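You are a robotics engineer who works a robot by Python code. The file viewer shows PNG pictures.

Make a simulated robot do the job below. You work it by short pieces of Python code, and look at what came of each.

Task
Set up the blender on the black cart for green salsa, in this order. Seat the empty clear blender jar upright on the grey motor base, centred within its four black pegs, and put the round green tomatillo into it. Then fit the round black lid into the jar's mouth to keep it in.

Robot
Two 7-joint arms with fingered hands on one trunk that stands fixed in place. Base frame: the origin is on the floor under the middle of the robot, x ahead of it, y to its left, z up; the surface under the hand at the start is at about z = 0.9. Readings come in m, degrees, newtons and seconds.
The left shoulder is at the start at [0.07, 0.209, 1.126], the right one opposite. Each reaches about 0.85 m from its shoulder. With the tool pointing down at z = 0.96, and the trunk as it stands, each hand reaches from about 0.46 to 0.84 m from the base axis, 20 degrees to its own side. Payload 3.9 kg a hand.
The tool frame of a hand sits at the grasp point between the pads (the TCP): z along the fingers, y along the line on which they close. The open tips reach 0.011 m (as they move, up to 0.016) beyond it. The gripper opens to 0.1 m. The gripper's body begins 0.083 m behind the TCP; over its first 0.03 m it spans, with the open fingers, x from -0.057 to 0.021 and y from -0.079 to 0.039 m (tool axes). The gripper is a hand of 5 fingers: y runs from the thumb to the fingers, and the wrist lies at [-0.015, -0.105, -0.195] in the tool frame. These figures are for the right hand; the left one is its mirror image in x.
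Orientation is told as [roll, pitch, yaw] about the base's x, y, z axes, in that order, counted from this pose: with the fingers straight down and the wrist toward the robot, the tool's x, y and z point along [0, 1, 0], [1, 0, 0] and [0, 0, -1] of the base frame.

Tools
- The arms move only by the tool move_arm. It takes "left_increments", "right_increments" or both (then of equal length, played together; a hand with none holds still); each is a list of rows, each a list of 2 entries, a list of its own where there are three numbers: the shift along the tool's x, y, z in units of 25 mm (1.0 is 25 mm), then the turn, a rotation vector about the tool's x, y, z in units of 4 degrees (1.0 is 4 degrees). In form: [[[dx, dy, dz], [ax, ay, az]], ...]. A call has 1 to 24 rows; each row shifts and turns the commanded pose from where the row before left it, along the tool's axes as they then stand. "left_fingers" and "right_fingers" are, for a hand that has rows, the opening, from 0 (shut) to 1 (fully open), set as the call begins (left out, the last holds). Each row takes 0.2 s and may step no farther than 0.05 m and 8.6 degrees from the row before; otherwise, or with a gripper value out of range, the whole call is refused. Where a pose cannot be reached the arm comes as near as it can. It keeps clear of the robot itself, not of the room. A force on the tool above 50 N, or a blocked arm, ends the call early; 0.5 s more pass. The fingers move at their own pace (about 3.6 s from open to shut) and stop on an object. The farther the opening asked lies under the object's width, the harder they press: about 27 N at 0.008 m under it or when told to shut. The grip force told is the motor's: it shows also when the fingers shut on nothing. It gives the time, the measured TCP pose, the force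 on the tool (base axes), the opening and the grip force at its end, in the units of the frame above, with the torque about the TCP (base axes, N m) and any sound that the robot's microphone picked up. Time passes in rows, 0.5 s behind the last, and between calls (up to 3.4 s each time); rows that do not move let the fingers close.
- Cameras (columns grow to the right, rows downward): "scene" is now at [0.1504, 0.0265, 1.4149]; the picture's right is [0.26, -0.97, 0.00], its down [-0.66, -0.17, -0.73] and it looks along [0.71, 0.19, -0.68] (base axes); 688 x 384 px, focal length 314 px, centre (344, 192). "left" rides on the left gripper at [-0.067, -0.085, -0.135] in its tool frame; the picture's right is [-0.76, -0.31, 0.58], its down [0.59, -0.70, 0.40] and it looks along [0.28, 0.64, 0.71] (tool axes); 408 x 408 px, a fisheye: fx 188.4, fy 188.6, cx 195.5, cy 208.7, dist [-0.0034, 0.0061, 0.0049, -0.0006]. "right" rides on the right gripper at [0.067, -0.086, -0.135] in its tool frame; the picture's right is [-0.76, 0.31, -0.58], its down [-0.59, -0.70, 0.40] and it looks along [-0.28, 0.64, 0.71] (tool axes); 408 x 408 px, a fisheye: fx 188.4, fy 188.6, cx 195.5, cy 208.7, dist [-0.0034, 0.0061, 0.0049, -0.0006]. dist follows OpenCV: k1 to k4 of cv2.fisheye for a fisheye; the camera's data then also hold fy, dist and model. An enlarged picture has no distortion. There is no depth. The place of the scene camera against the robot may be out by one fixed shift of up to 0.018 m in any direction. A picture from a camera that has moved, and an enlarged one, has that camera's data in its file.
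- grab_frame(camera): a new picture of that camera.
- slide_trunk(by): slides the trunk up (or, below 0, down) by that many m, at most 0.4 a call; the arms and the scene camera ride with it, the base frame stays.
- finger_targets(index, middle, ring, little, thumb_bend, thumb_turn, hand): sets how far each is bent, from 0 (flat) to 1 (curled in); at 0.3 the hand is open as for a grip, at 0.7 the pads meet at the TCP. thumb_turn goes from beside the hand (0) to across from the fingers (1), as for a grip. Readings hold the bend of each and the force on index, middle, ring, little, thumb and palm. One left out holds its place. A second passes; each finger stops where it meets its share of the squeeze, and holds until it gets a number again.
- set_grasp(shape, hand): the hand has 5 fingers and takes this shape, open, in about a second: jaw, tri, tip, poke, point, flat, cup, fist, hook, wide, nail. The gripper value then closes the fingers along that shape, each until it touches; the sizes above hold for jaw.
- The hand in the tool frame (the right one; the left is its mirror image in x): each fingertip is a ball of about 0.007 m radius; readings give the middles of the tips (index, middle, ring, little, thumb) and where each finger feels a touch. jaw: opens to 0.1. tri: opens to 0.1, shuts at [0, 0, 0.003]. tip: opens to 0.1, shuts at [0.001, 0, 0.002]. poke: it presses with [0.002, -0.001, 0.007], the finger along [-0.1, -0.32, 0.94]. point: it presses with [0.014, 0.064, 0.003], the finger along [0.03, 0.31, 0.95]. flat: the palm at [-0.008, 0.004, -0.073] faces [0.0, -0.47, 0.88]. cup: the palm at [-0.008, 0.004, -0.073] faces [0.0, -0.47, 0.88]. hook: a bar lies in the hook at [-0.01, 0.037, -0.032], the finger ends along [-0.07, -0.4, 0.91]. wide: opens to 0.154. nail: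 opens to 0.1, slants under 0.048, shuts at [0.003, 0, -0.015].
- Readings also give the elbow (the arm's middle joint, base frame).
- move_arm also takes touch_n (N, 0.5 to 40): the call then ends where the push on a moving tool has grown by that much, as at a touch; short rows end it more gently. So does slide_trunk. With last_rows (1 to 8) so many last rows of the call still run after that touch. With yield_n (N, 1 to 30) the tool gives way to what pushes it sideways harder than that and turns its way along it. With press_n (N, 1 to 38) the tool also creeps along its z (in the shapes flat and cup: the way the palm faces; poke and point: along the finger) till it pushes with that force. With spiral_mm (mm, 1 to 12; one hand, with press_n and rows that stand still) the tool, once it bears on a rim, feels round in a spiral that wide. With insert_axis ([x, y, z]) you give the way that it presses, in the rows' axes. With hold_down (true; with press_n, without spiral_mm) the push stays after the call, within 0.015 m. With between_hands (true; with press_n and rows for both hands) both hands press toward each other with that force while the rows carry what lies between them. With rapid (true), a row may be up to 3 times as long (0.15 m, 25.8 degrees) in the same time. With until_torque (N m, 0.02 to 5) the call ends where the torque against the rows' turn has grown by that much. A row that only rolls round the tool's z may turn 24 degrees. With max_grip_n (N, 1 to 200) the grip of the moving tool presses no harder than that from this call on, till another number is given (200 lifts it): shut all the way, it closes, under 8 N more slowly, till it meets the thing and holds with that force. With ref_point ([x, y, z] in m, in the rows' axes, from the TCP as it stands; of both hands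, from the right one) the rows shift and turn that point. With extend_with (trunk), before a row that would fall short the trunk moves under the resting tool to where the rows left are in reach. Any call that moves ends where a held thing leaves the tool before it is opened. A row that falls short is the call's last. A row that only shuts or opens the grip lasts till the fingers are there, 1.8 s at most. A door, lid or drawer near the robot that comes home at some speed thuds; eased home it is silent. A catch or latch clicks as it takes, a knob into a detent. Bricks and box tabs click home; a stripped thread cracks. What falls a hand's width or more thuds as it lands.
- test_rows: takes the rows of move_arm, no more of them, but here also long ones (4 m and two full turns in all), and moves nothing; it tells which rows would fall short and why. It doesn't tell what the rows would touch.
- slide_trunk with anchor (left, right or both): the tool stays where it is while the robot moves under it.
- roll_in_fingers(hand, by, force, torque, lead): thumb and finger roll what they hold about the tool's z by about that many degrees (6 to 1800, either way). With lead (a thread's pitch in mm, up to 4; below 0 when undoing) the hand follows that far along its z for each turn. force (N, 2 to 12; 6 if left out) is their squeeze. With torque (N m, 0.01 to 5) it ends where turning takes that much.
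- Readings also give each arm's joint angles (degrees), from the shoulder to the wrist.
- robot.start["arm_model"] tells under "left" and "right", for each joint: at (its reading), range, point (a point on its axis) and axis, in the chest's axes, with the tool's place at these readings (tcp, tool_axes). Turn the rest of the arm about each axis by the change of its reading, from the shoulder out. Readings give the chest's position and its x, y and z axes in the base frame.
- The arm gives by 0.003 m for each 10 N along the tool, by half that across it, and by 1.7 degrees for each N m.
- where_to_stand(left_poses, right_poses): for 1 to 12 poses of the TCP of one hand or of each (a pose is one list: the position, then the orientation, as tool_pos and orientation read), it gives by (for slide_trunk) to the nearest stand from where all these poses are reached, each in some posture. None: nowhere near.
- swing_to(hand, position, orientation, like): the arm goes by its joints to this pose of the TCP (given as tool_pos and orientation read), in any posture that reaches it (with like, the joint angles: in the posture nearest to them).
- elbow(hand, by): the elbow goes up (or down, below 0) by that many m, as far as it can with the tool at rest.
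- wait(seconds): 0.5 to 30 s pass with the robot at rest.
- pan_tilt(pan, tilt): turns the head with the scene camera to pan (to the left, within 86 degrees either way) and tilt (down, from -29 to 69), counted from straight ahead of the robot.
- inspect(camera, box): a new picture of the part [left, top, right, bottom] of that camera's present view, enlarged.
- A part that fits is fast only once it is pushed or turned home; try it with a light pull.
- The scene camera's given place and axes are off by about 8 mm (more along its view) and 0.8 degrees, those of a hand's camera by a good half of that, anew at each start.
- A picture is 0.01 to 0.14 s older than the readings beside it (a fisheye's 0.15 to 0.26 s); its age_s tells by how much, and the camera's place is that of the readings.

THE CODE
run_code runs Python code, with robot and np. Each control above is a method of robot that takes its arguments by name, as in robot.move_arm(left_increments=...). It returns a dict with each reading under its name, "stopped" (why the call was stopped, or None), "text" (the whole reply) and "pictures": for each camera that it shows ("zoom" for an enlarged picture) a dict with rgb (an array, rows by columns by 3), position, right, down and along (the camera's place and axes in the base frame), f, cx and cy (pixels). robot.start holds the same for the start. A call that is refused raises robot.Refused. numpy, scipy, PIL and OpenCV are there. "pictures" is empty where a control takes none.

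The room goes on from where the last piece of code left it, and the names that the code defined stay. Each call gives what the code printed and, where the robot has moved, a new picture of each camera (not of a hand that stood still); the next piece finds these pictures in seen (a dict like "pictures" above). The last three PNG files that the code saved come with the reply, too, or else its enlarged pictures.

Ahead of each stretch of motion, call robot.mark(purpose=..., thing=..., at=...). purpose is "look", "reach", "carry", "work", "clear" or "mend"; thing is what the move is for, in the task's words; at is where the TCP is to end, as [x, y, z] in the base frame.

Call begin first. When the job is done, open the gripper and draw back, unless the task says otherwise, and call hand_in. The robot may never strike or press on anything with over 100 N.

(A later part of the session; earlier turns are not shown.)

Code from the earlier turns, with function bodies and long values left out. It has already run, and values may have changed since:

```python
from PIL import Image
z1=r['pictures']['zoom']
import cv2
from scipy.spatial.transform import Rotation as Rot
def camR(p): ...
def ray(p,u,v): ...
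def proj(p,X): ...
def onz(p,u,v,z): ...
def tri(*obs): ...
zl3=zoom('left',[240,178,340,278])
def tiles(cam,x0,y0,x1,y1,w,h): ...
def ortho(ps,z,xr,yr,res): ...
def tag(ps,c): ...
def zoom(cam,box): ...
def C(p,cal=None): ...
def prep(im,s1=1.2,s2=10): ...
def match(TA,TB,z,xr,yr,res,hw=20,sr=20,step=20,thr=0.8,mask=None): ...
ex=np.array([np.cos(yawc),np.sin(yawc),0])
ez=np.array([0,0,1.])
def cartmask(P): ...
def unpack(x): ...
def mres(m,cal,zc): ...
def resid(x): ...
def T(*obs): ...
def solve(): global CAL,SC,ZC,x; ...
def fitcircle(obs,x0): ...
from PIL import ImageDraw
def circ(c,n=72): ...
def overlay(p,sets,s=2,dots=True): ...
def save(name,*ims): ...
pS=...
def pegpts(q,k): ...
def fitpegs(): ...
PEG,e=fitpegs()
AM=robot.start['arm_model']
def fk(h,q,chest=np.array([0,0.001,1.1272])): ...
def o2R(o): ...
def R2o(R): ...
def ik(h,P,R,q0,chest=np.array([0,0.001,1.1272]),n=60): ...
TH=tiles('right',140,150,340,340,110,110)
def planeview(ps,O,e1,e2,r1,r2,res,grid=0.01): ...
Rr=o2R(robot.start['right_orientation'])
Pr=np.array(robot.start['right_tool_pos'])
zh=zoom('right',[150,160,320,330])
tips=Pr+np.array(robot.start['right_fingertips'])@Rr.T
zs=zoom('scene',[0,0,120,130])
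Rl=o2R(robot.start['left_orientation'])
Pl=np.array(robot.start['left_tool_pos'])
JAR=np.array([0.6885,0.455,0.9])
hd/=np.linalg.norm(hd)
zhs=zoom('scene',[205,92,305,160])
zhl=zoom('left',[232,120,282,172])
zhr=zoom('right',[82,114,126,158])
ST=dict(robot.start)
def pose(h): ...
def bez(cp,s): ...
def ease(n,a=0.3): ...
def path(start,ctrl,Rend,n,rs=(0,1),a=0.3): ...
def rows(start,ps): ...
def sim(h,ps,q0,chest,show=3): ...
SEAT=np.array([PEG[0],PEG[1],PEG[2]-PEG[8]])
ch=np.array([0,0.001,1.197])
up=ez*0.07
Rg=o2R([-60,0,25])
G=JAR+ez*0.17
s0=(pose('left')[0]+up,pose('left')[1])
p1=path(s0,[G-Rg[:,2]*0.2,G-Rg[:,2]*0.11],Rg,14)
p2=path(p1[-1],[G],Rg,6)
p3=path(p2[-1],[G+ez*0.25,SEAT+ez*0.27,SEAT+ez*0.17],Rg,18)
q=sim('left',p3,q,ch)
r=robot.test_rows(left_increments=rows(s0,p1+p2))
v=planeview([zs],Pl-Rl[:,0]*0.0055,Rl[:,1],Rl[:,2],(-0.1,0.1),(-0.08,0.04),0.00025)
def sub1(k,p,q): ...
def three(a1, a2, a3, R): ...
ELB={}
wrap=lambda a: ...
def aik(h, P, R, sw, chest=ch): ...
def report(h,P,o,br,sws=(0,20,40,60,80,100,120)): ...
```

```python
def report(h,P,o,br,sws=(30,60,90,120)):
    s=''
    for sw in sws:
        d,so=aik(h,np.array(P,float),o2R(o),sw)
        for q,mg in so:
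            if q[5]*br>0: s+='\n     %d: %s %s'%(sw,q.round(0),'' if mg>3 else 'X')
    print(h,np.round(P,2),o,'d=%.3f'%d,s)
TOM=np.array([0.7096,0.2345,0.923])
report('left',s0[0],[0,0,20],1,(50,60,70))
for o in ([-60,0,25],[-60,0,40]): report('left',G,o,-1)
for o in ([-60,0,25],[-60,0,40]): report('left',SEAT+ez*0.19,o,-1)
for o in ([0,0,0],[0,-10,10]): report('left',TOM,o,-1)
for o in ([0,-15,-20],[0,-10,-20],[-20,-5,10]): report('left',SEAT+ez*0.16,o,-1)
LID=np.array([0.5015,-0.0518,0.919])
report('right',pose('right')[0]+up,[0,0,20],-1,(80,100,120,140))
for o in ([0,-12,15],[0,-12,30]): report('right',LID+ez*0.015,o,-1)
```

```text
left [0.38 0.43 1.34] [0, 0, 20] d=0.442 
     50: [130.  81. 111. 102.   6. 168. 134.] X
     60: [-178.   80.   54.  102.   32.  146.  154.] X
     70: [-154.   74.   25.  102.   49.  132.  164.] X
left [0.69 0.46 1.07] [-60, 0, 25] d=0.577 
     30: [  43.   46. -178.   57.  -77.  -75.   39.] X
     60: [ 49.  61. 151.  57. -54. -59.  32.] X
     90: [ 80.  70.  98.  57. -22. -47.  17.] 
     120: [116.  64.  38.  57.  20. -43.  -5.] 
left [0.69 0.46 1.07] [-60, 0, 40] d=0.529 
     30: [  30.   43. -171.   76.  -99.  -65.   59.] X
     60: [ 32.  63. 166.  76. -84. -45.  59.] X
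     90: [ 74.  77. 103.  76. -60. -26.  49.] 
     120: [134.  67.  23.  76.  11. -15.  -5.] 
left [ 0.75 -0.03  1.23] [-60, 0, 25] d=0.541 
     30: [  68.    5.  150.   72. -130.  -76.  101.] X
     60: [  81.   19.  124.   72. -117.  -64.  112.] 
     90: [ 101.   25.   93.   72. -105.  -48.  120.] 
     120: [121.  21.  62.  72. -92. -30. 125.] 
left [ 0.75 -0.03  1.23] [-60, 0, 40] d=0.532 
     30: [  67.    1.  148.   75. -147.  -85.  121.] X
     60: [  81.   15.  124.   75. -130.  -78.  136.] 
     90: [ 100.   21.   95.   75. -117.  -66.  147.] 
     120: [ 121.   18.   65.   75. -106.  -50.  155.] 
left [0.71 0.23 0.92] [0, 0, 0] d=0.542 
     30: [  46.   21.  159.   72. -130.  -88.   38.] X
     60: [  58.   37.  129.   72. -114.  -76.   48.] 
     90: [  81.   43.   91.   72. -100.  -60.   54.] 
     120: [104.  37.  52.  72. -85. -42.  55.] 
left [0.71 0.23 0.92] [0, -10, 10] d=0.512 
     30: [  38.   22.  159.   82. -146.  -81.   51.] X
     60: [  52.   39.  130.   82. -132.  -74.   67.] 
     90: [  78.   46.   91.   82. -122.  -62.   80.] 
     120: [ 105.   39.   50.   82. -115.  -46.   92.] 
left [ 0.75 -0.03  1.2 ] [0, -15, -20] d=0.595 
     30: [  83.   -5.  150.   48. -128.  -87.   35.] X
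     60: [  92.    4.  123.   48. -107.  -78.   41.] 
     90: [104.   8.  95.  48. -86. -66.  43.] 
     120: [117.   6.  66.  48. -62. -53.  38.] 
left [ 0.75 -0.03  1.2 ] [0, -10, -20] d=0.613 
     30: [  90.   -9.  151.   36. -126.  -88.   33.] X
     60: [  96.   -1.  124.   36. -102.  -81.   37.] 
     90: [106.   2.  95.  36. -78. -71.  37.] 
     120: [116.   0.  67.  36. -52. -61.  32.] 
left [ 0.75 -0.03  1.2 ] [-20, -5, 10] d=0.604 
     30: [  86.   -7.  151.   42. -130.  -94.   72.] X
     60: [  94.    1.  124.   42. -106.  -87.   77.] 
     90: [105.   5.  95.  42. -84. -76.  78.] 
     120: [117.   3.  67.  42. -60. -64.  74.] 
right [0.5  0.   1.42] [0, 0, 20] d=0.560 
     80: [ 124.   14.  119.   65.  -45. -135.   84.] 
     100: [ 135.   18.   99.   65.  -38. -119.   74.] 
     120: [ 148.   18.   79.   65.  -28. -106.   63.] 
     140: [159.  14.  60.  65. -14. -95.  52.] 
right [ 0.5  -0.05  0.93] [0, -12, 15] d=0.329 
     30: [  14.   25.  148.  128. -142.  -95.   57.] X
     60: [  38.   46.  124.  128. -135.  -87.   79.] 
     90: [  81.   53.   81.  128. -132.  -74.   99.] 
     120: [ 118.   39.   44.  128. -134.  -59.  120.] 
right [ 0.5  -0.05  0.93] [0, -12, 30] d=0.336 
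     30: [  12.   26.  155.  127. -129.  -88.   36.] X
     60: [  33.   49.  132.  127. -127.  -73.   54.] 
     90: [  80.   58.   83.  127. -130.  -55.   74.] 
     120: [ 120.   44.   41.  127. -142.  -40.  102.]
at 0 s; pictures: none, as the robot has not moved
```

```python
def upd(r,keys=None,h=None):
    ST.update({k:v for k,v in r.items() if k not in('pictures','text')})
    print(r['text'] if h is None else '\n'.join(l for l in r['text'].split('\n') if not l.startswith('right_' if h=='left' else 'left_')))
    return r
robot.mark(purpose='reach',thing='empty clear blender jar',at=[0.685,0.465,1.07])
r=robot.slide_trunk(by=0.07);print(r['stopped'])
r=upd(robot.set_grasp(shape='wide',hand='left'))
TH=tiles('left',70,140,290,360,110,110)
Pl,Rl=pose('left')
v=planeview(TH,Pl-Rl[:,0]*0.003,Rl[:,1],Rl[:,2],(-0.11,0.11),(-0.14,0.04),0.00025)
zs=zoom('scene',[0,0,120,130])
save('o1.png',v,planeview([zs],Pl-Rl[:,0]*0.0055,Rl[:,1],Rl[:,2],(-0.02,0.12),(-0.1,0.04),0.00025))
```

```text
None
t: 2.3
left_tool_pos: [0.3777, 0.4258, 1.3423]
left_orientation: [0.0, 0.0, 20.4]
left_wrist_force: [-0.4, 0.2, 0.4]
left_wrist_torque: [-0.03, -0.04, 0.01]
left_grip_width: 0.1525
left_finger_force: 0.0
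left_shape: wide
left_bend: [0.11, 0.14, 0.11, 0.0, 0.0, 1.0]
left_finger forces: [0.0, 0.0, 0.1, 0.0, 0.0, 0.0]
left_fingertips: [[-0.0062, 0.0823, -0.0197], [0.0112, 0.0828, -0.0147], [0.0289, 0.0823, -0.0174], [0.0471, 0.0743, -0.04], [0.0, -0.0844, -0.0125]]
left_joint angles: [167.1, 81.2, 70.6, 101.6, 25.1, 151.7, 149.9]
left_elbow: [0.0981, 0.4913, 1.2673]
right_tool_pos: [0.5002, -0.0014, 1.4212]
right_orientation: [0.0, -0.2, 20.4]
right_wrist_force: [0.5, 0.7, 0.0]
right_wrist_torque: [0.03, 0.0, 0.01]
right_grip_width: 0.1
right_finger_force: 0.1
right_shape: jaw
right_bend: [0.3, 0.3, 0.3, 0.3, 0.3, 0.98]
right_finger forces: [0.0, 0.0, 0.1, 0.1, 0.1, 0.0]
right_fingertips: [[0.006, 0.0548, -0.0002], [-0.0111, 0.0574, 0.0036], [-0.028, 0.0567, 0.0], [-0.0425, 0.0528, -0.0214], [0.0, -0.0578, 0.0032]]
right_joint angles: [159.6, 13.8, 58.4, 64.9, -12.9, -94.5, 51.2]
right_elbow: [0.1831, -0.2519, 1.4587]
trunk travel left (down, up): [-0.837, 0.003]
chest position: [0.0006, -0.0011, 1.1945]
chest axes: [[1.0, 0.0, 0.0], [0.0, 1.0, 0.0], [0.0, 0.0, 1.0]]
head pan, tilt: [14.8, 42.9]
at 2 s; pictures: scene, right, left, o1.png
```

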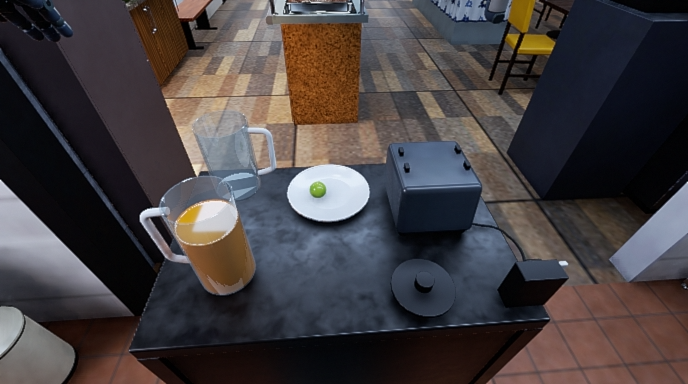

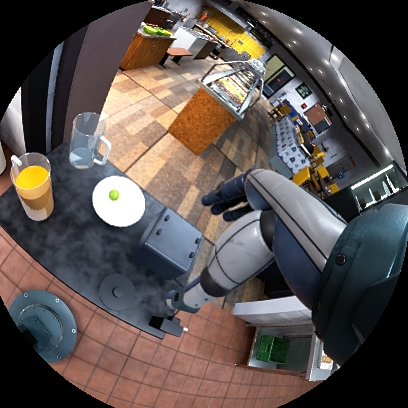

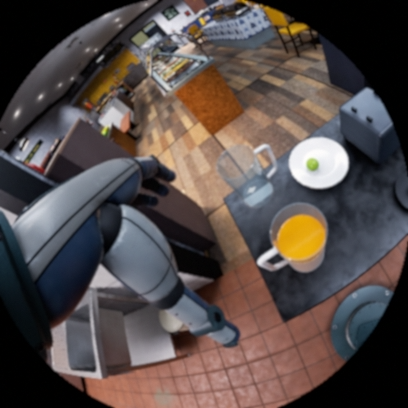

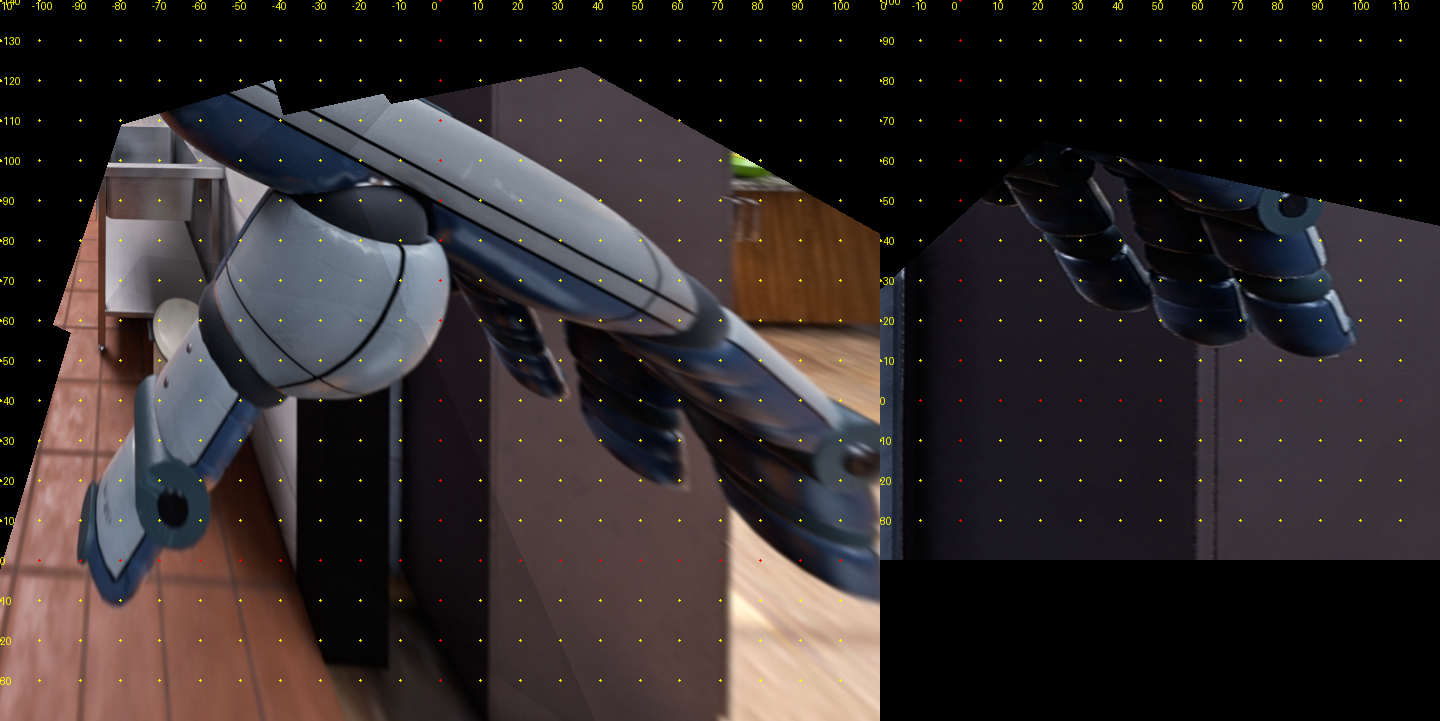

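```python
TS1=tiles('scene',0,0,688,384,230,128);TR1=tiles('right',10,50,280,370,90,90);TL1=tiles('left',140,20,400,360,90,90)
JH=T((z1,48,345),(zl3,32,264));print('jug handle corner',JH);JH=JH[0]
ch=np.array(ST['chest position'])
HP=np.array([[-0.006,0.085,-0.015],[0.029,0.085,-0.015],[0.05,0.075,-0.04],[0,-0.088,-0.01],[0.055,0.03,-0.08],[-0.02,0.03,-0.08],[-0.067,-0.085,-0.135],[0.015,-0.06,-0.135]])
def cyl_d(P,c,r,zt):
    dr=np.hypot(P[:,0]-c[0],P[:,1]-c[1])-r;dz=P[:,2]-zt
    return np.where((dr>0)&(dz>0),np.hypot(dr,dz),np.maximum(dr,dz))
def clear(h,q):
    p,R,pts,axs=fk(h,q,ch);hp=p+(HP*([1,1,1] if h=='left' else [-1,1,1]))@R.T
    fa=np.linspace(pts[3],pts[5],12);o={}
    for n,(c,r,zt) in dict(jug=((0.442,0.346),0.06,1.122),jh=(JH,0.01,1.105),jar=(JAR,0.061,1.1)).items():
        o[n]=round(float(min(cyl_d(hp,c,r,zt).min()-0.01,cyl_d(fa,c,r,zt).min()-0.05)),3)
    return p,o
TH_,PSI=72,30
Rg=o2R([-TH_,0,PSI]);G=JAR+ez*0.157-Rg[:,2]*0.007
q0=np.array(ST['left_joint angles'])
for PRE,Rp,sw in ((G-Rg[:,2]*0.11+ez*0.07,o2R([-TH_,0,PSI+5]),100),(G-Rg[:,2]*0.11+ez*0.12-ex*0.04,o2R([-60,0,PSI+5]),95)):
    d,so=aik('left',PRE,Rp,sw,ch);q1=[q for q,m in so if q[5]<0][0];print(PRE,R2o(Rp),d,q1.round(0))
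    P0=fk('left',q0,ch)[0]
    for s in np.linspace(0,1,11):
        p,o=clear('left',q0+(q1-q0)*s);u=(PRE-P0)/np.linalg.norm(PRE-P0);print(round(s,1),p.round(3),'dev',np.linalg.norm(np.cross(p-P0,u)).round(3),o)
for sw in (60,80,100,120):
    d,so=aik('left',G,Rg,sw,ch);q1=[q for q,m in so if q[5]<0][0];print(sw,q1.round(0),clear('left',q1))
    d,so=aik('left',G-JAR+SEAT,Rg,sw,ch);q1=[q for q,m in so if q[5]<0][0];print('   seat',q1.round(0))
    d,so=aik('left',(2*G-JAR+SEAT)/2+ez*0.12,Rg,sw,ch);q1=[q for q,m in so if q[5]<0][0];print('   mid',q1.round(0),clear('left',q1))
```

```text
jug handle corner (array([0.4103, 0.44  , 1.0817]), [0.0003, 0.0003])
[0.6329 0.5514 1.1632] [-72.   0.  35.] 0.5724679817595788 [130.  80.  43.  60.   4. -47.  13.]
0.0 [0.378 0.424 1.342] dev 0.0 {'jug': 0.229, 'jh': 0.245, 'jar': 0.297}
0.1 [0.421 0.508 1.343] dev 0.069 {'jug': 0.242, 'jh': 0.242, 'jar': 0.283}
0.2 [0.458 0.584 1.356] dev 0.139 {'jug': 0.261, 'jh': 0.267, 'jar': 0.282}
0.3 [0.492 0.645 1.379] dev 0.201 {'jug': 0.246, 'jh': 0.249, 'jar': 0.29}
0.4 [0.527 0.683 1.405] dev 0.248 {'jug': 0.23, 'jh': 0.229, 'jar': 0.296}
0.5 [0.565 0.695 1.424] dev 0.273 {'jug': 0.214, 'jh': 0.209, 'jar': 0.295}
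0.6 [0.604 0.682 1.425] dev 0.272 {'jug': 0.199, 'jh': 0.189, 'jar': 0.269}
0.7 [0.64  0.652 1.399] dev 0.243 {'jug': 0.186, 'jh': 0.17, 'jar': 0.224}
0.8 [0.662 0.612 1.343] dev 0.185 {'jug': 0.178, 'jh': 0.156, 'jar': 0.184}
0.9 [0.663 0.576 1.26 ] dev 0.103 {'jug': 0.175, 'jh': 0.147, 'jar': 0.151}
1.0 [0.633 0.551 1.163] dev 0.0 {'jug': 0.135, 'jh': 0.143, 'jar': 0.096}
[0.5954 0.5374 1.2132] [-60.   0.  35.] 0.5438735989804399 [-180.   78.    2.   71.  -21.  -51.   34.]
0.0 [0.378 0.424 1.342] dev 0.0 {'jug': 0.229, 'jh': 0.245, 'jar': 0.297}
0.1 [0.444 0.513 1.122] dev 0.156 {'jug': 0.077, 'jh': 0.072, 'jar': 0.105}
0.2 [0.369 0.591 0.901] dev 0.39 {'jug': -0.017, 'jh': -0.052, 'jar': 0.133}
0.3 [0.176 0.646 0.747] dev 0.632 {'jug': 0.106, 'jh': 0.094, 'jar': 0.32}
0.4 [-0.097  0.671  0.718] dev 0.822 {'jug': 0.274, 'jh': 0.269, 'jar': 0.494}
0.5 [-0.375  0.666  0.871] dev 0.878 {'jug': 0.317, 'jh': 0.315, 'jar': 0.54}
0.6 [-0.516  0.637  1.21 ] dev 0.745 {'jug': 0.349, 'jh': 0.35, 'jar': 0.574}
0.7 [-0.379  0.596  1.599] dev 0.504 {'jug': 0.362, 'jh': 0.365, 'jar': 0.586}
0.8 [0.019 0.558 1.792] dev 0.398 {'jug': 0.353, 'jh': 0.357, 'jar': 0.574}
0.9 [0.443 0.536 1.629] dev 0.312 {'jug': 0.319, 'jh': 0.318, 'jar': 0.493}
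1.0 [0.595 0.537 1.213] dev 0.0 {'jug': 0.133, 'jh': 0.148, 'jar': 0.127}
60 [ 36.  60. 161.  61. -46. -50.  27.] (array([0.6852, 0.4607, 1.0591]), {'jug': 0.082, 'jh': 0.033, 'jar': 0.011})
   seat [  72.   24.  124.   83. -136.  -53.  130.]
   mid [ 66.  54. 139.  90. -98. -50.  97.] (array([0.7168, 0.2161, 1.2491]), {'jug': 0.037, 'jh': 0.063, 'jar': 0.137})
80 [ 51.  69. 131.  61. -22. -42.  14.] (array([0.6852, 0.4607, 1.0592]), {'jug': 0.088, 'jh': 0.04, 'jar': 0.011})
   seat [  87.   30.  103.   83. -134.  -45.  143.]
   mid [ 91.  63. 105.  90. -91. -35.  99.] (array([0.7168, 0.2161, 1.2492]), {'jug': 0.078, 'jh': 0.1, 'jar': 0.137})
100 [ 83.  73.  84.  61.   8. -38.  -2.] (array([0.6852, 0.4607, 1.0592]), {'jug': 0.09, 'jh': 0.044, 'jar': 0.011})
   seat [ 103.   30.   80.   83. -134.  -37.  158.]
   mid [123.  61.  63.  90. -82. -20.  97.] (array([0.7168, 0.2161, 1.2492]), {'jug': 0.113, 'jh': 0.137, 'jar': 0.137})
120 [111.  67.  40.  61.  39. -41. -18.] (array([0.6851, 0.4607, 1.0592]), {'jug': 0.087, 'jh': 0.046, 'jar': 0.011})
   seat [ 118.   25.   59.   83. -139.  -29.  176.]
   mid [143.  51.  33.  90. -44.  -6.  66.] (array([0.7168, 0.2161, 1.2491]), {'jug': 0.126, 'jh': 0.166, 'jar': 0.137})
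at 2 s; pictures: 154_zoom.png, 155_zoom.png, 156_zoom.png
```

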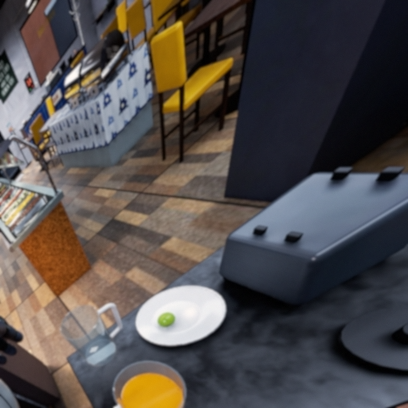

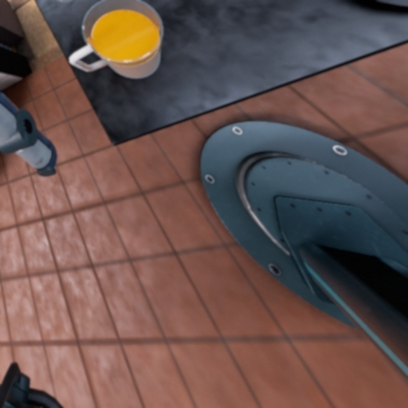

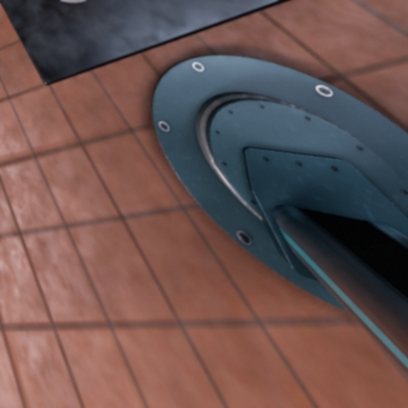

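```python
res=[]
P0=fk('left',q0,ch)[0]
for dz in (0.05,0.09,0.13):
  for back in (0.11,0.14):
    for th,psi in ((72,30),(60,30),(50,30),(60,40),(50,40),(72,40)):
      for sw in (60,70,80,90,100):
        PRE=G-Rg[:,2]*back+ez*dz;Rp=o2R([-th,0,psi]);d,so=aik('left',PRE,Rp,sw,ch)
        qq=[q for q,m in so if q[5]<0 and m>10]
        if not qq or d>0.61: continue
        q1=qq[0];ps=np.array([fk('left',q0+(q1-q0)*s,ch)[0] for s in np.linspace(0,1,11)])
        u=(PRE-P0)/np.linalg.norm(PRE-P0);dev=np.linalg.norm(np.cross(ps-P0,u),axis=1).max()
        L=np.linalg.norm(np.diff(ps,axis=0),axis=1).sum()+np.linalg.norm(PRE-G)
        res.append((round(dev,3),round(L,3),dz,back,th,psi,sw,q1.round(0)))
res.sort(key=lambda r:r[0]+0.5*r[1])
for r in res[:20]: print(r)
```

```text
(np.float64(0.265), np.float64(0.838), 0.05, 0.11, 72, 40, 100, array([140.,  83.,  31.,  67.,  -1., -36.,  11.]))
(np.float64(0.266), np.float64(0.865), 0.05, 0.14, 72, 40, 100, array([146.,  83.,  26.,  63.,   2., -42.,  12.]))
(np.float64(0.266), np.float64(0.865), 0.09, 0.11, 72, 40, 100, array([153.,  80.,  21.,  67.,  -3., -38.,  18.]))
(np.float64(0.264), np.float64(0.888), 0.09, 0.14, 72, 40, 100, array([156.,  80.,  18.,  62.,  -0., -44.,  18.]))
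(np.float64(0.279), np.float64(0.864), 0.05, 0.11, 72, 40, 90, array([ 84.,  86.,  96.,  67., -17., -38.,  21.]))
(np.float64(0.265), np.float64(0.898), 0.13, 0.11, 72, 40, 100, array([158.,  77.,  19.,  65.,  -5., -41.,  24.]))
(np.float64(0.261), np.float64(0.918), 0.13, 0.14, 72, 40, 100, array([160.,  77.,  17.,  60.,  -1., -47.,  24.]))
(np.float64(0.286), np.float64(0.877), 0.05, 0.11, 72, 30, 100, array([108.,  77.,  63.,  51.,   9., -58.,  11.]))
(np.float64(0.28), np.float64(0.891), 0.05, 0.14, 72, 40, 90, array([ 95.,  86.,  85.,  63., -13., -44.,  20.]))
(np.float64(0.283), np.float64(0.898), 0.09, 0.11, 72, 30, 100, array([121.,  75.,  53.,  50.,   8., -59.,  16.]))
(np.float64(0.286), np.float64(0.904), 0.09, 0.11, 72, 40, 90, array([124.,  85.,  58.,  67., -18., -40.,  27.]))
(np.float64(0.287), np.float64(0.907), 0.05, 0.14, 72, 30, 100, array([108.,  76.,  63.,  44.,  12., -64.,  13.]))
(np.float64(0.279), np.float64(0.927), 0.13, 0.11, 72, 30, 100, array([129.,  73.,  46.,  48.,   8., -62.,  21.]))
(np.float64(0.282), np.float64(0.926), 0.09, 0.14, 72, 30, 100, array([120.,  74.,  53.,  43.,  11., -66.,  17.]))
(np.float64(0.293), np.float64(0.913), 0.05, 0.11, 60, 40, 100, array([148.,  80.,  26.,  68., -22., -39.,  27.]))
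(np.float64(0.286), np.float64(0.927), 0.09, 0.14, 72, 40, 90, array([134.,  85.,  49.,  62., -14., -46.,  26.]))
(np.float64(0.275), np.float64(0.953), 0.13, 0.14, 72, 30, 100, array([127.,  71.,  48.,  40.,  11., -69.,  22.]))
(np.float64(0.295), np.float64(0.921), 0.09, 0.11, 72, 40, 80, array([ 59.,  84., 131.,  67., -32., -44.,  35.]))
(np.float64(0.304), np.float64(0.91), 0.05, 0.11, 72, 30, 90, array([ 88.,  78.,  92.,  51.,  -3., -59.,  16.]))
(np.float64(0.293), np.float64(0.933), 0.05, 0.14, 60, 40, 100, array([153.,  80.,  22.,  64., -17., -44.,  24.]))
at 2 s; pictures: none, as the robot has not moved
```

```python
from scipy.optimize import minimize
VIA=G-Rg[:,2]*0.09+ez*0.05
def swinfo(q1):
    ps=np.array([fk('left',q0+(q1-q0)*s,ch)[0] for s in np.linspace(0,1,9)]);p,R,pts,_=fk('left',q1,ch)
    u=(p-P0)/np.linalg.norm(p-P0);t=np.clip((ps-P0)@u,0,np.linalg.norm(p-P0));dev=np.linalg.norm(ps-P0-np.outer(t,u),axis=1).max()
    L=np.linalg.norm(np.diff(ps,axis=0),axis=1).sum()+np.linalg.norm(p-VIA)
    return dev,L,p,R,np.degrees(Rot.from_matrix(R.T@Rg).magnitude()),pts
def cost(v):
    q1=v*50;dev,L,p,R,a,pts=swinfo(q1)
    return L+0.1*(a/25)**2+500*max(0,dev-0.18)**2+200*max(0,1.24-p[2])**2+50*max(0,1.2-pts[3][2])**2
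s=minimize(cost,np.array([135,78,45,60,5,-32,25])/50,bounds=np.array([(60,160),(30,85),(20,120),(35,110),(-60,60),(-80,-30),(-60,100)])/50,method='L-BFGS-B',options=dict(maxiter=60))
qs=s.x*50;dev,L,p,R,a,pts=swinfo(qs);print(qs.round(1),dev,L,p,R2o(R),a,pts[3],pts[5])
for s_ in np.linspace(0,1,6): print(clear('left',q0+(qs-q0)*s_))
p1=path((p,R),[G-Rg[:,2]*0.13+ez*0.03,G-Rg[:,2]*0.06],Rg,10);q=sim('left',p1,qs,ch,2)
```

```text
[144.5  71.2  20.   69.8  60.  -30.  -35.4] 0.14153922673184852 0.6174033917958996 [0.6813 0.5115 1.2375] [-87.2484 -10.3414  44.3539] 22.440810433414754 [0.1528 0.4772 1.2618] [0.4714 0.5796 1.213 ]
(array([0.3775, 0.4241, 1.3419]), {'jug': 0.229, 'jh': 0.245, 'jar': 0.297})
(array([0.4645, 0.5335, 1.3297]), {'jug': 0.226, 'jh': 0.247, 'jar': 0.231})
(array([0.5659, 0.599 , 1.339 ]), {'jug': 0.223, 'jh': 0.229, 'jar': 0.182})
(array([0.6534, 0.6012, 1.3399]), {'jug': 0.184, 'jh': 0.182, 'jar': 0.153})
(array([0.695 , 0.5587, 1.3072]), {'jug': 0.149, 'jh': 0.138, 'jar': 0.123})
(array([0.6813, 0.5115, 1.2375]), {'jug': 0.136, 'jh': 0.11, 'jar': 0.113})
1 [0.671 0.522 1.217] [145.  72.  17.  69.  57. -34. -31.] err 0.0 elb [0.149 0.479 1.259] wr [0.462 0.594 1.199]
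3 [0.651 0.537 1.166] [142.  72.  13.  65.  55. -43. -24.] err 0.0 elb [0.152 0.48  1.252] wr [0.446 0.623 1.168]
5 [0.644 0.537 1.123] [135.  70.  13.  60.  56. -50. -21.] err 0.0 elb [0.167 0.476 1.249] wr [0.446 0.635 1.144]
7 [0.651 0.52  1.088] [127.  65.  15.  57.  57. -53. -18.] err 0.0 elb [0.189 0.467 1.247] wr [0.461 0.629 1.128]
9 [0.657 0.51  1.078] [124.  63.  15.  56.  58. -54. -17.] err 0.0 elb [0.199 0.462 1.247] wr [0.471 0.622 1.124]
at 2 s; pictures: none, as the robot has not moved
```

```python
qs=np.array([143,72,22,68,54,-36,-28.])
dev,L,p,R,a,pts=swinfo(qs);print(dev,L,p,R2o(R),a)
assert dev<0.19
robot.mark(purpose='reach',thing='empty clear blender jar',at=G.round(3).tolist())
r=upd(robot.swing_to(hand='left',position=p.round(4).tolist(),orientation=R2o(R).round(2).tolist(),like=qs.tolist()),h='left')
Rlid=o2R([22,-6,-20]);HOV=np.array([0.497,-0.056,1.015])
pl=path(pose('left'),[G-Rg[:,2]*0.14+ez*0.03,G-Rg[:,2]*0.075],Rg,14)
pr=path(pose('right'),[HOV+ez*0.15,HOV],Rlid,14)
print(robot.test_rows(left_increments=rows(pose('left'),pl),right_increments=rows(pose('right'),pr))['text'])
print(max(np.linalg.norm(r[0]) for r in rows(pose('right'),pr)))
q=sim('right',pr,ST['right_joint angles'],ch)
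```

```text
0.16278544829601663 0.6456061946832099 [0.6724 0.5049 1.2385] [-87.0291 -11.3787  39.8278] 20.518119916135415
t: 6.8
left_tool_pos: [0.6717, 0.5044, 1.2392]
left_orientation: [-86.9, -11.6, 39.9]
left_wrist_force: [0.3, -0.2, 0.3]
left_wrist_torque: [0.03, -0.01, 0.01]
left_grip_width: 0.1534
left_finger_force: 0.1
left_shape: wide
left_bend: [0.11, 0.13, 0.1, 0.0, 0.0, 1.0]
left_finger forces: [0.1, 0.1, 0.1, 0.0, 0.0, 0.0]
left_fingertips: [[-0.0062, 0.0823, -0.0197], [0.0115, 0.0841, -0.0162], [0.0283, 0.0841, -0.0188], [0.047, 0.0761, -0.0426], [0.0009, -0.0856, -0.0146]]
left_joint angles: [141.3, 73.1, 25.2, 68.3, 51.1, -34.8, -27.6]
left_elbow: [0.1474, 0.4795, 1.2537]
trunk travel left (down, up): [-0.837, 0.003]
chest position: [0.0006, -0.0012, 1.1947]
chest axes: [[1.0, 0.0, 0.0], [0.0, 1.0, 0.0001], [0.0, -0.0001, 1.0]]
head pan, tilt: [14.8, 42.9]
every row is in reach
left fingertips at the last pose, as now bent (base frame): [[0.713, 0.578, 1.093], [0.714, 0.58, 1.076], [0.71, 0.587, 1.061], [0.688, 0.608, 1.05], [0.57, 0.492, 1.085]]
right fingertips at the last pose, as now bent (base frame): [[0.548, -0.068, 1.022], [0.546, -0.083, 1.012], [0.541, -0.099, 1.009], [0.528, -0.117, 1.023], [0.442, -0.034, 1.005]]
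1.8101544902852906
2 [ 0.5   -0.013  1.363] [163.  21.  54.  83. -22. -81.  56.] err 0.0 elb [ 0.168 -0.291  1.455] wr [ 0.399 -0.065  1.554]
5 [ 0.498 -0.037  1.232] [169.  27.  41. 112. -44. -54.  74.] err 0.0001 elb [ 0.142 -0.324  1.451] wr [ 0.382 -0.089  1.414]
8 [ 0.497 -0.051  1.117] [170.  18.  29. 128. -77. -31. 111.] err 0.0002 elb [ 0.145 -0.285  1.464] wr [ 0.366 -0.099  1.289]
11 [ 0.497 -0.056  1.029] [ 158.   13.   27.  133. -115.  -38.  163.] err 0.0 elb [ 0.203 -0.262  1.447] wr [ 0.354 -0.097  1.193]
13 [ 0.497 -0.056  1.015] [ 154.   14.   28.  134. -118.  -42.  169.] err 0.0 elb [ 0.217 -0.264  1.439] wr [ 0.352 -0.096  1.178]
at 7 s; pictures: scene, left
```

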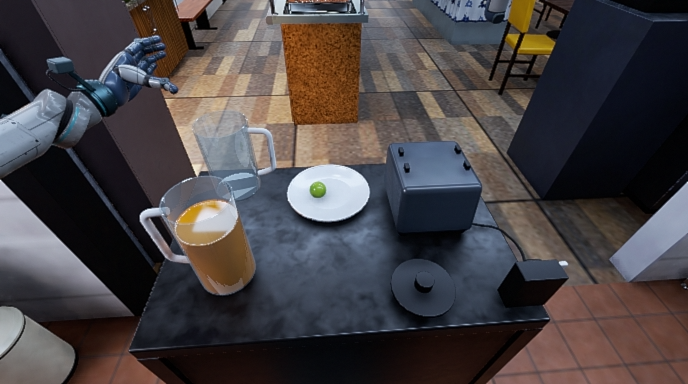

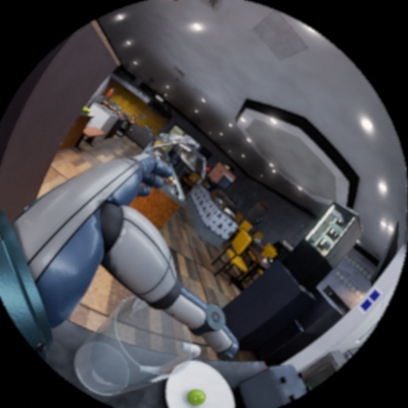

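```python
def tipsW(h):
    P,R=pose(h);return P+np.array(ST[h+'_fingertips'])@R.T
def frame(cam):
    p=robot.grab_frame(camera=cam)['pictures'][cam];p['cam']=cam;return p
def zoomat(cam,P,pad=6,fr=None):
    fr=fr or frame(cam);uv=proj(C(fr),P);h,w=fr['rgb'].shape[:2]
    lo=np.clip(uv.min(0)-pad,0,[w-20,h-20]);hi=np.clip(uv.max(0)+pad,20,[w,h])
    return zoom(cam,[lo[0],lo[1],hi[0],hi[1]])
tw=tipsW('left');RIM=[JAR[0],JAR[1],1.1,0.061];BOT=[JAR[0],JAR[1],0.9,0.060]
a=zoomat('scene',tw,12);b=zoomat('right',tw,10);c=zoomat('left',np.vstack([circ(RIM),circ(BOT)]))
tw2=tw.copy();a2,b2,c2=a,b,c
save('o1.png',overlay(a,[tw])[:,300:1100],overlay(b,[tw]));
d2=zoomat('left',TOM,20)
save('o2.png',overlay(c,[circ(RIM),circ(BOT)]),overlay(d2,[TOM]))
```

```text
at 7 s; pictures: o1.png, o2.png
```

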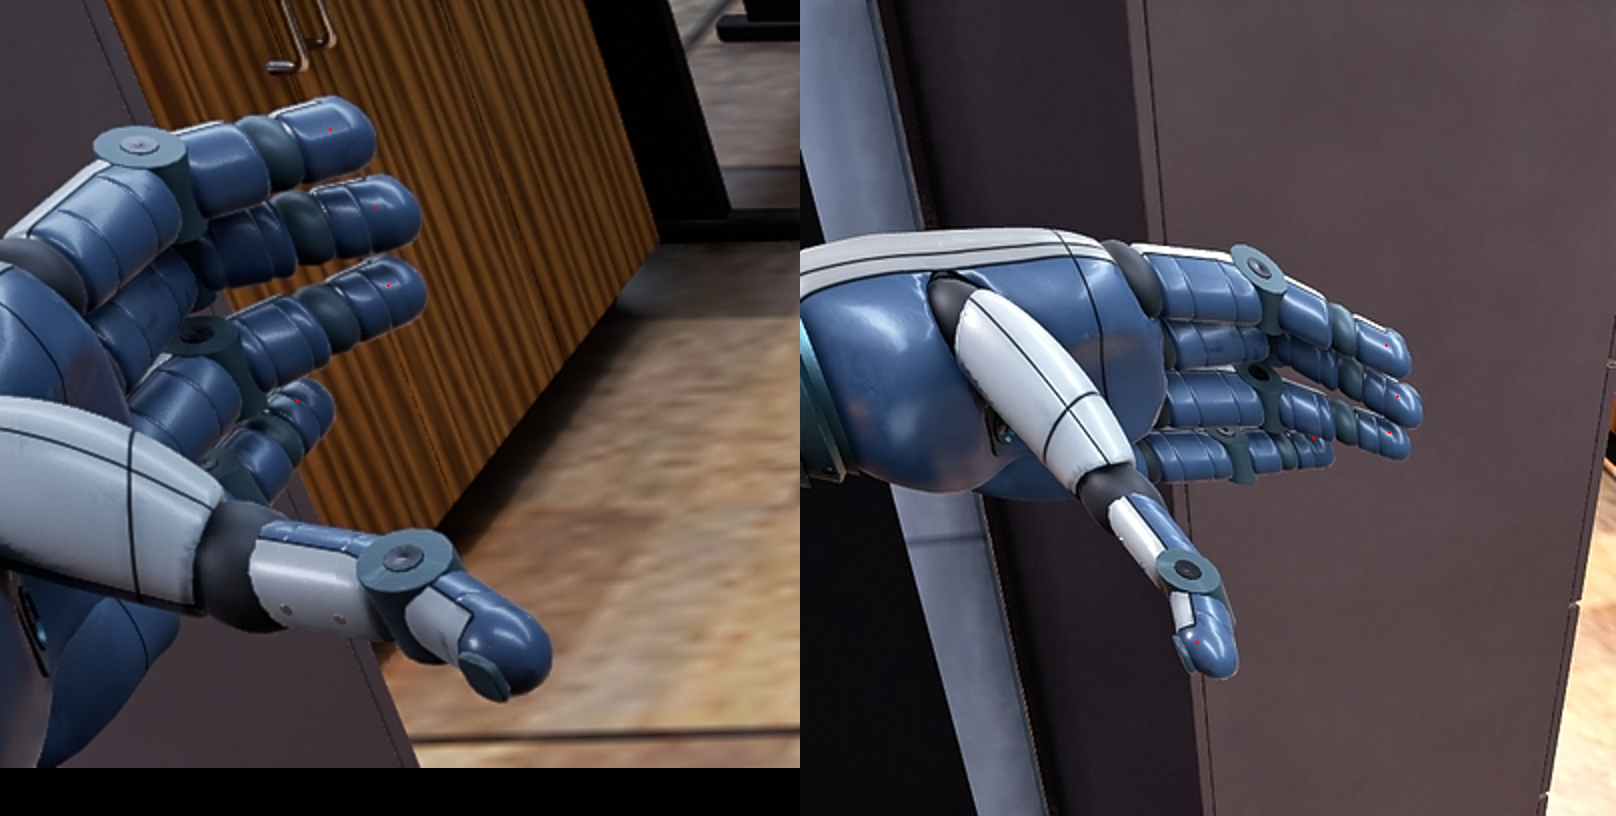

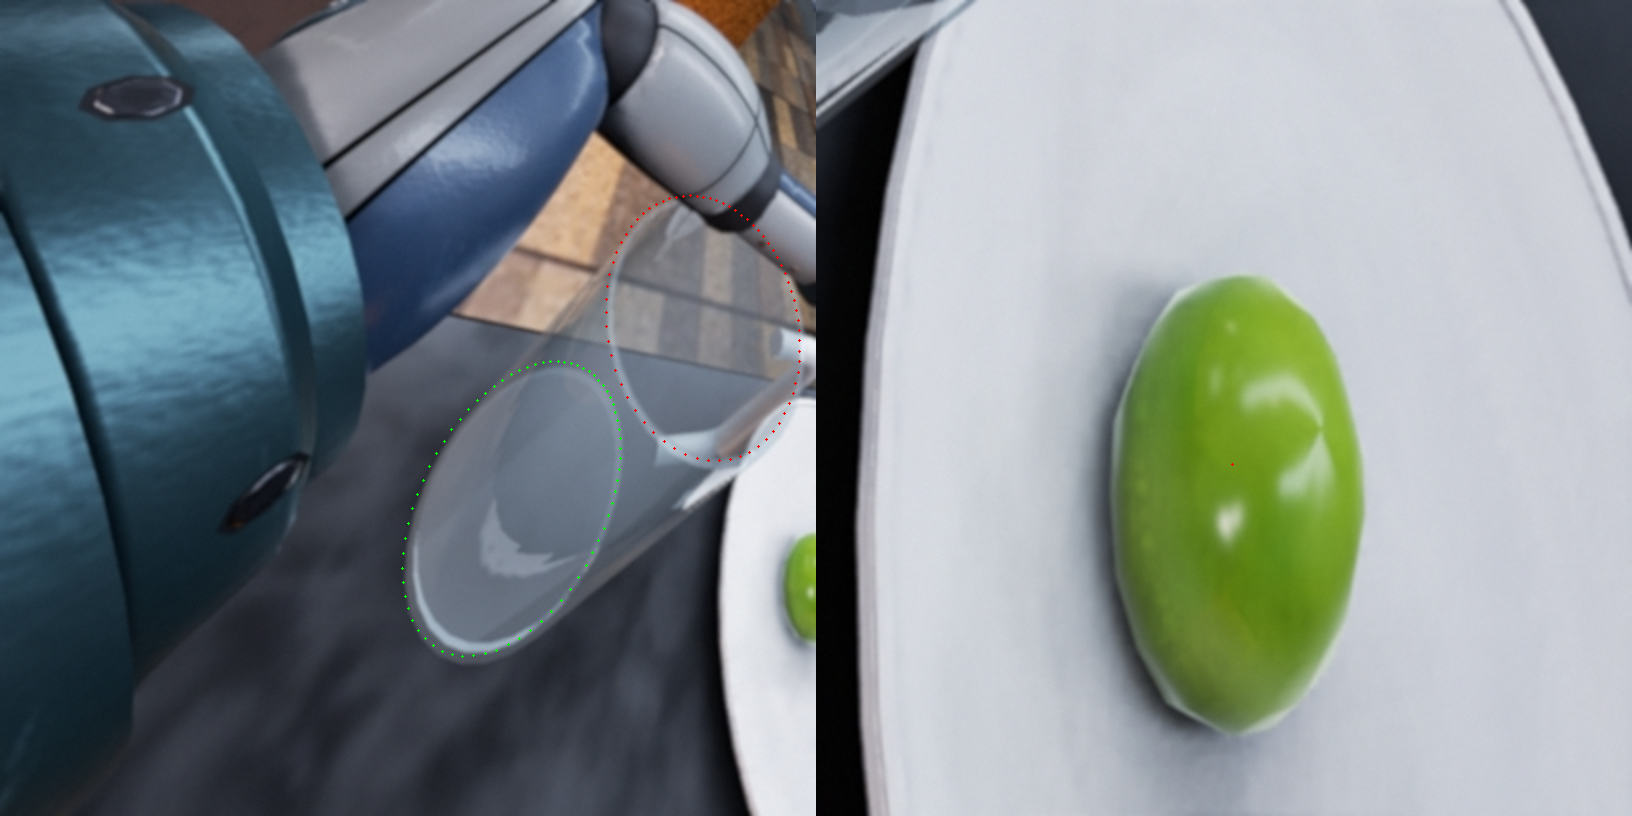

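```python
TL2=tiles('left',60,180,330,400,70,70)
Rlid=o2R([22,-6,2])
PG=G-Rg[:,2]*0.018
pl=path(pose('left'),[G-Rg[:,2]*0.13+ez*0.05,G-Rg[:,2]*0.11,PG],Rg,16,rs=(0,0.75))
pr=path(pose('right'),[HOV+ez*0.17,HOV],Rlid,16)
ft=np.array(ST['left_fingertips'])
print([round(float(cyl_d(P+ft@R.T,JAR,0.061,1.1).min()-0.007),3) for P,R in pl])
t=robot.test_rows(left_increments=rows(pose('left'),pl),right_increments=rows(pose('right'),pr))['text'];print(t)
assert t.startswith('every row')
r=upd(robot.move_arm(left_increments=rows(pose('left'),pl),right_increments=rows(pose('right'),pr)))
print(PG,HOV)
```

```text
[0.117, 0.112, 0.104, 0.095, 0.088, 0.083, 0.079, 0.075, 0.07, 0.064, 0.056, 0.045, 0.035, 0.028, 0.024, 0.024]
every row is in reach
left fingertips at the last pose, as now bent (base frame): [[0.739, 0.531, 1.076], [0.74, 0.534, 1.058], [0.736, 0.541, 1.043], [0.715, 0.561, 1.032], [0.597, 0.445, 1.068]]
right fingertips at the last pose, as now bent (base frame): [[0.549, -0.047, 1.022], [0.553, -0.062, 1.012], [0.554, -0.079, 1.009], [0.549, -0.101, 1.023], [0.438, -0.056, 1.005]]
t: 10.4
left_tool_pos: [0.6767, 0.4753, 1.0637]
left_orientation: [-72.1, 0.3, 30.1]
left_wrist_force: [0.4, 0.7, -1.1]
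left_wrist_torque: [-0.06, -0.02, -0.02]
left_grip_width: 0.1534
left_finger_force: 0.0
left_shape: wide
left_bend: [0.11, 0.13, 0.1, 0.0, 0.0, 1.0]
left_finger forces: [0.1, 0.1, 0.0, 0.0, 0.0, 0.0]
left_fingertips: [[-0.0062, 0.0823, -0.0197], [0.0115, 0.0841, -0.0162], [0.0283, 0.0841, -0.0188], [0.047, 0.0761, -0.0426], [0.0009, -0.0856, -0.0146]]
left_joint angles: [119.1, 63.6, 23.8, 59.7, 53.9, -46.3, -21.3]
left_elbow: [0.2068, 0.4624, 1.2395]
right_tool_pos: [0.4959, -0.0544, 1.014]
right_orientation: [22.2, -6.0, 1.9]
right_wrist_force: [0.5, 0.0, -0.2]
right_wrist_torque: [0.0, -0.03, -0.02]
right_grip_width: 0.1
right_finger_force: 0.0
right_shape: jaw
right_bend: [0.3, 0.3, 0.3, 0.3, 0.3, 0.98]
right_finger forces: [0.1, 0.0, 0.0, 0.1, 0.0, 0.1]
right_fingertips: [[0.006, 0.0548, -0.0002], [-0.0111, 0.0574, 0.0036], [-0.028, 0.0567, 0.0], [-0.0425, 0.0528, -0.0214], [0.0, -0.0578, 0.0032]]
right_joint angles: [134.9, 49.2, 40.3, 131.8, -119.3, -42.5, 119.8]
right_elbow: [0.2277, -0.4136, 1.3241]
left joints allow a turn about the tool's z of: [40.0, -70.0]
right joints allow a turn about the tool's z of: [130.0, -140.0]
trunk travel left (down, up): [-0.837, 0.003]
chest position: [0.0007, 0.0003, 1.1956]
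chest axes: [[1.0, 0.0, 0.0001], [0.0, 1.0, -0.0001], [-0.0001, 0.0001, 1.0]]
head pan, tilt: [14.8, 42.9]
[0.6766 0.4756 1.0647] [ 0.497 -0.056  1.015]
at 10 s; pictures: scene, right, left, 185_zoom.png, 186_zoom.png, 187_zoom.png
```

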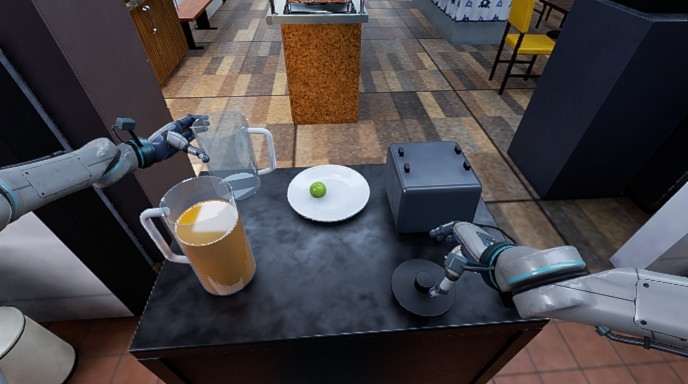

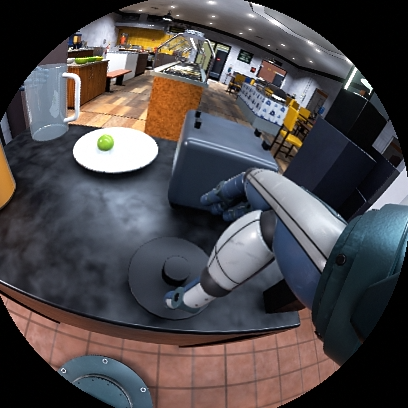

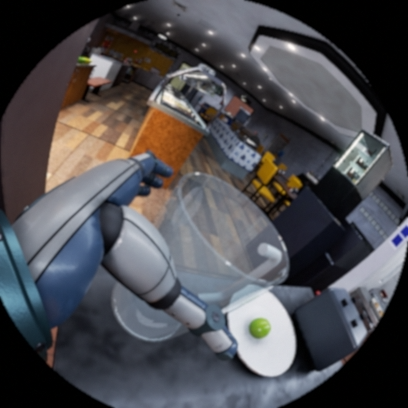

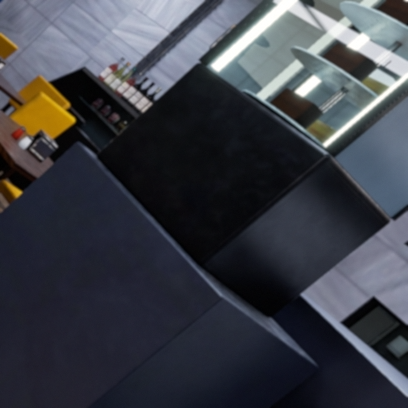

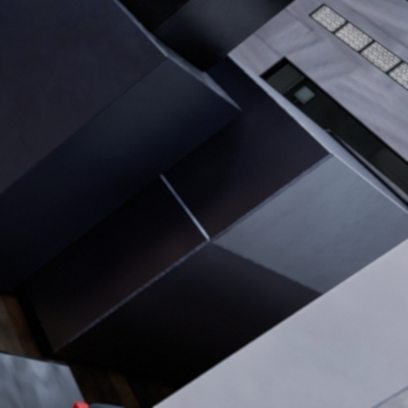

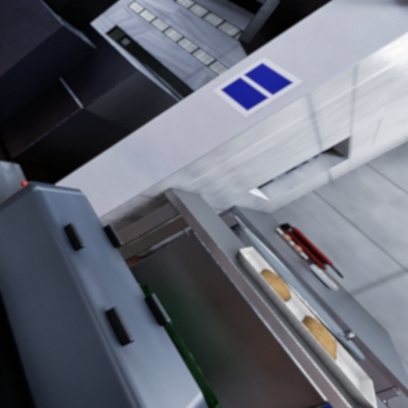

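```python
L3=frame('left');R3=frame('right');S3=frame('scene')
def pegall(): return np.vstack([pegpts(PEG,k) for k in pS])
LIDC=[0.5016,-0.0518,0.919,0.0635];KN=[0.5015,-0.0518,0.9434,0.0175]
lp3=zoomat('left',pegall(),6,L3);rp3=zoomat('right',pegall(),6,R3);lt3=zoomat('left',TOM,22,L3);rt3=zoomat('right',TOM,18,R3)
rl3=zoomat('right',circ(LIDC),6,R3);lj3=zoomat('left',circ(RIM),6,L3);rj3=zoomat('right',np.vstack([circ(RIM),circ(BOT)]),10,R3)
save('o1.png',overlay(lp3,[pegall()]),overlay(rp3,[pegall()]))
save('o2.png',overlay(lt3,[TOM],1),overlay(rt3,[TOM],1),overlay(rl3,[circ(LIDC),circ(KN,24)]))
save('o3.png',overlay(lj3,[circ(RIM),circ(BOT)]),overlay(rj3,[circ(RIM),circ(BOT)]))
```

```text
at 10 s; pictures: o1.png, o2.png, o3.png
```

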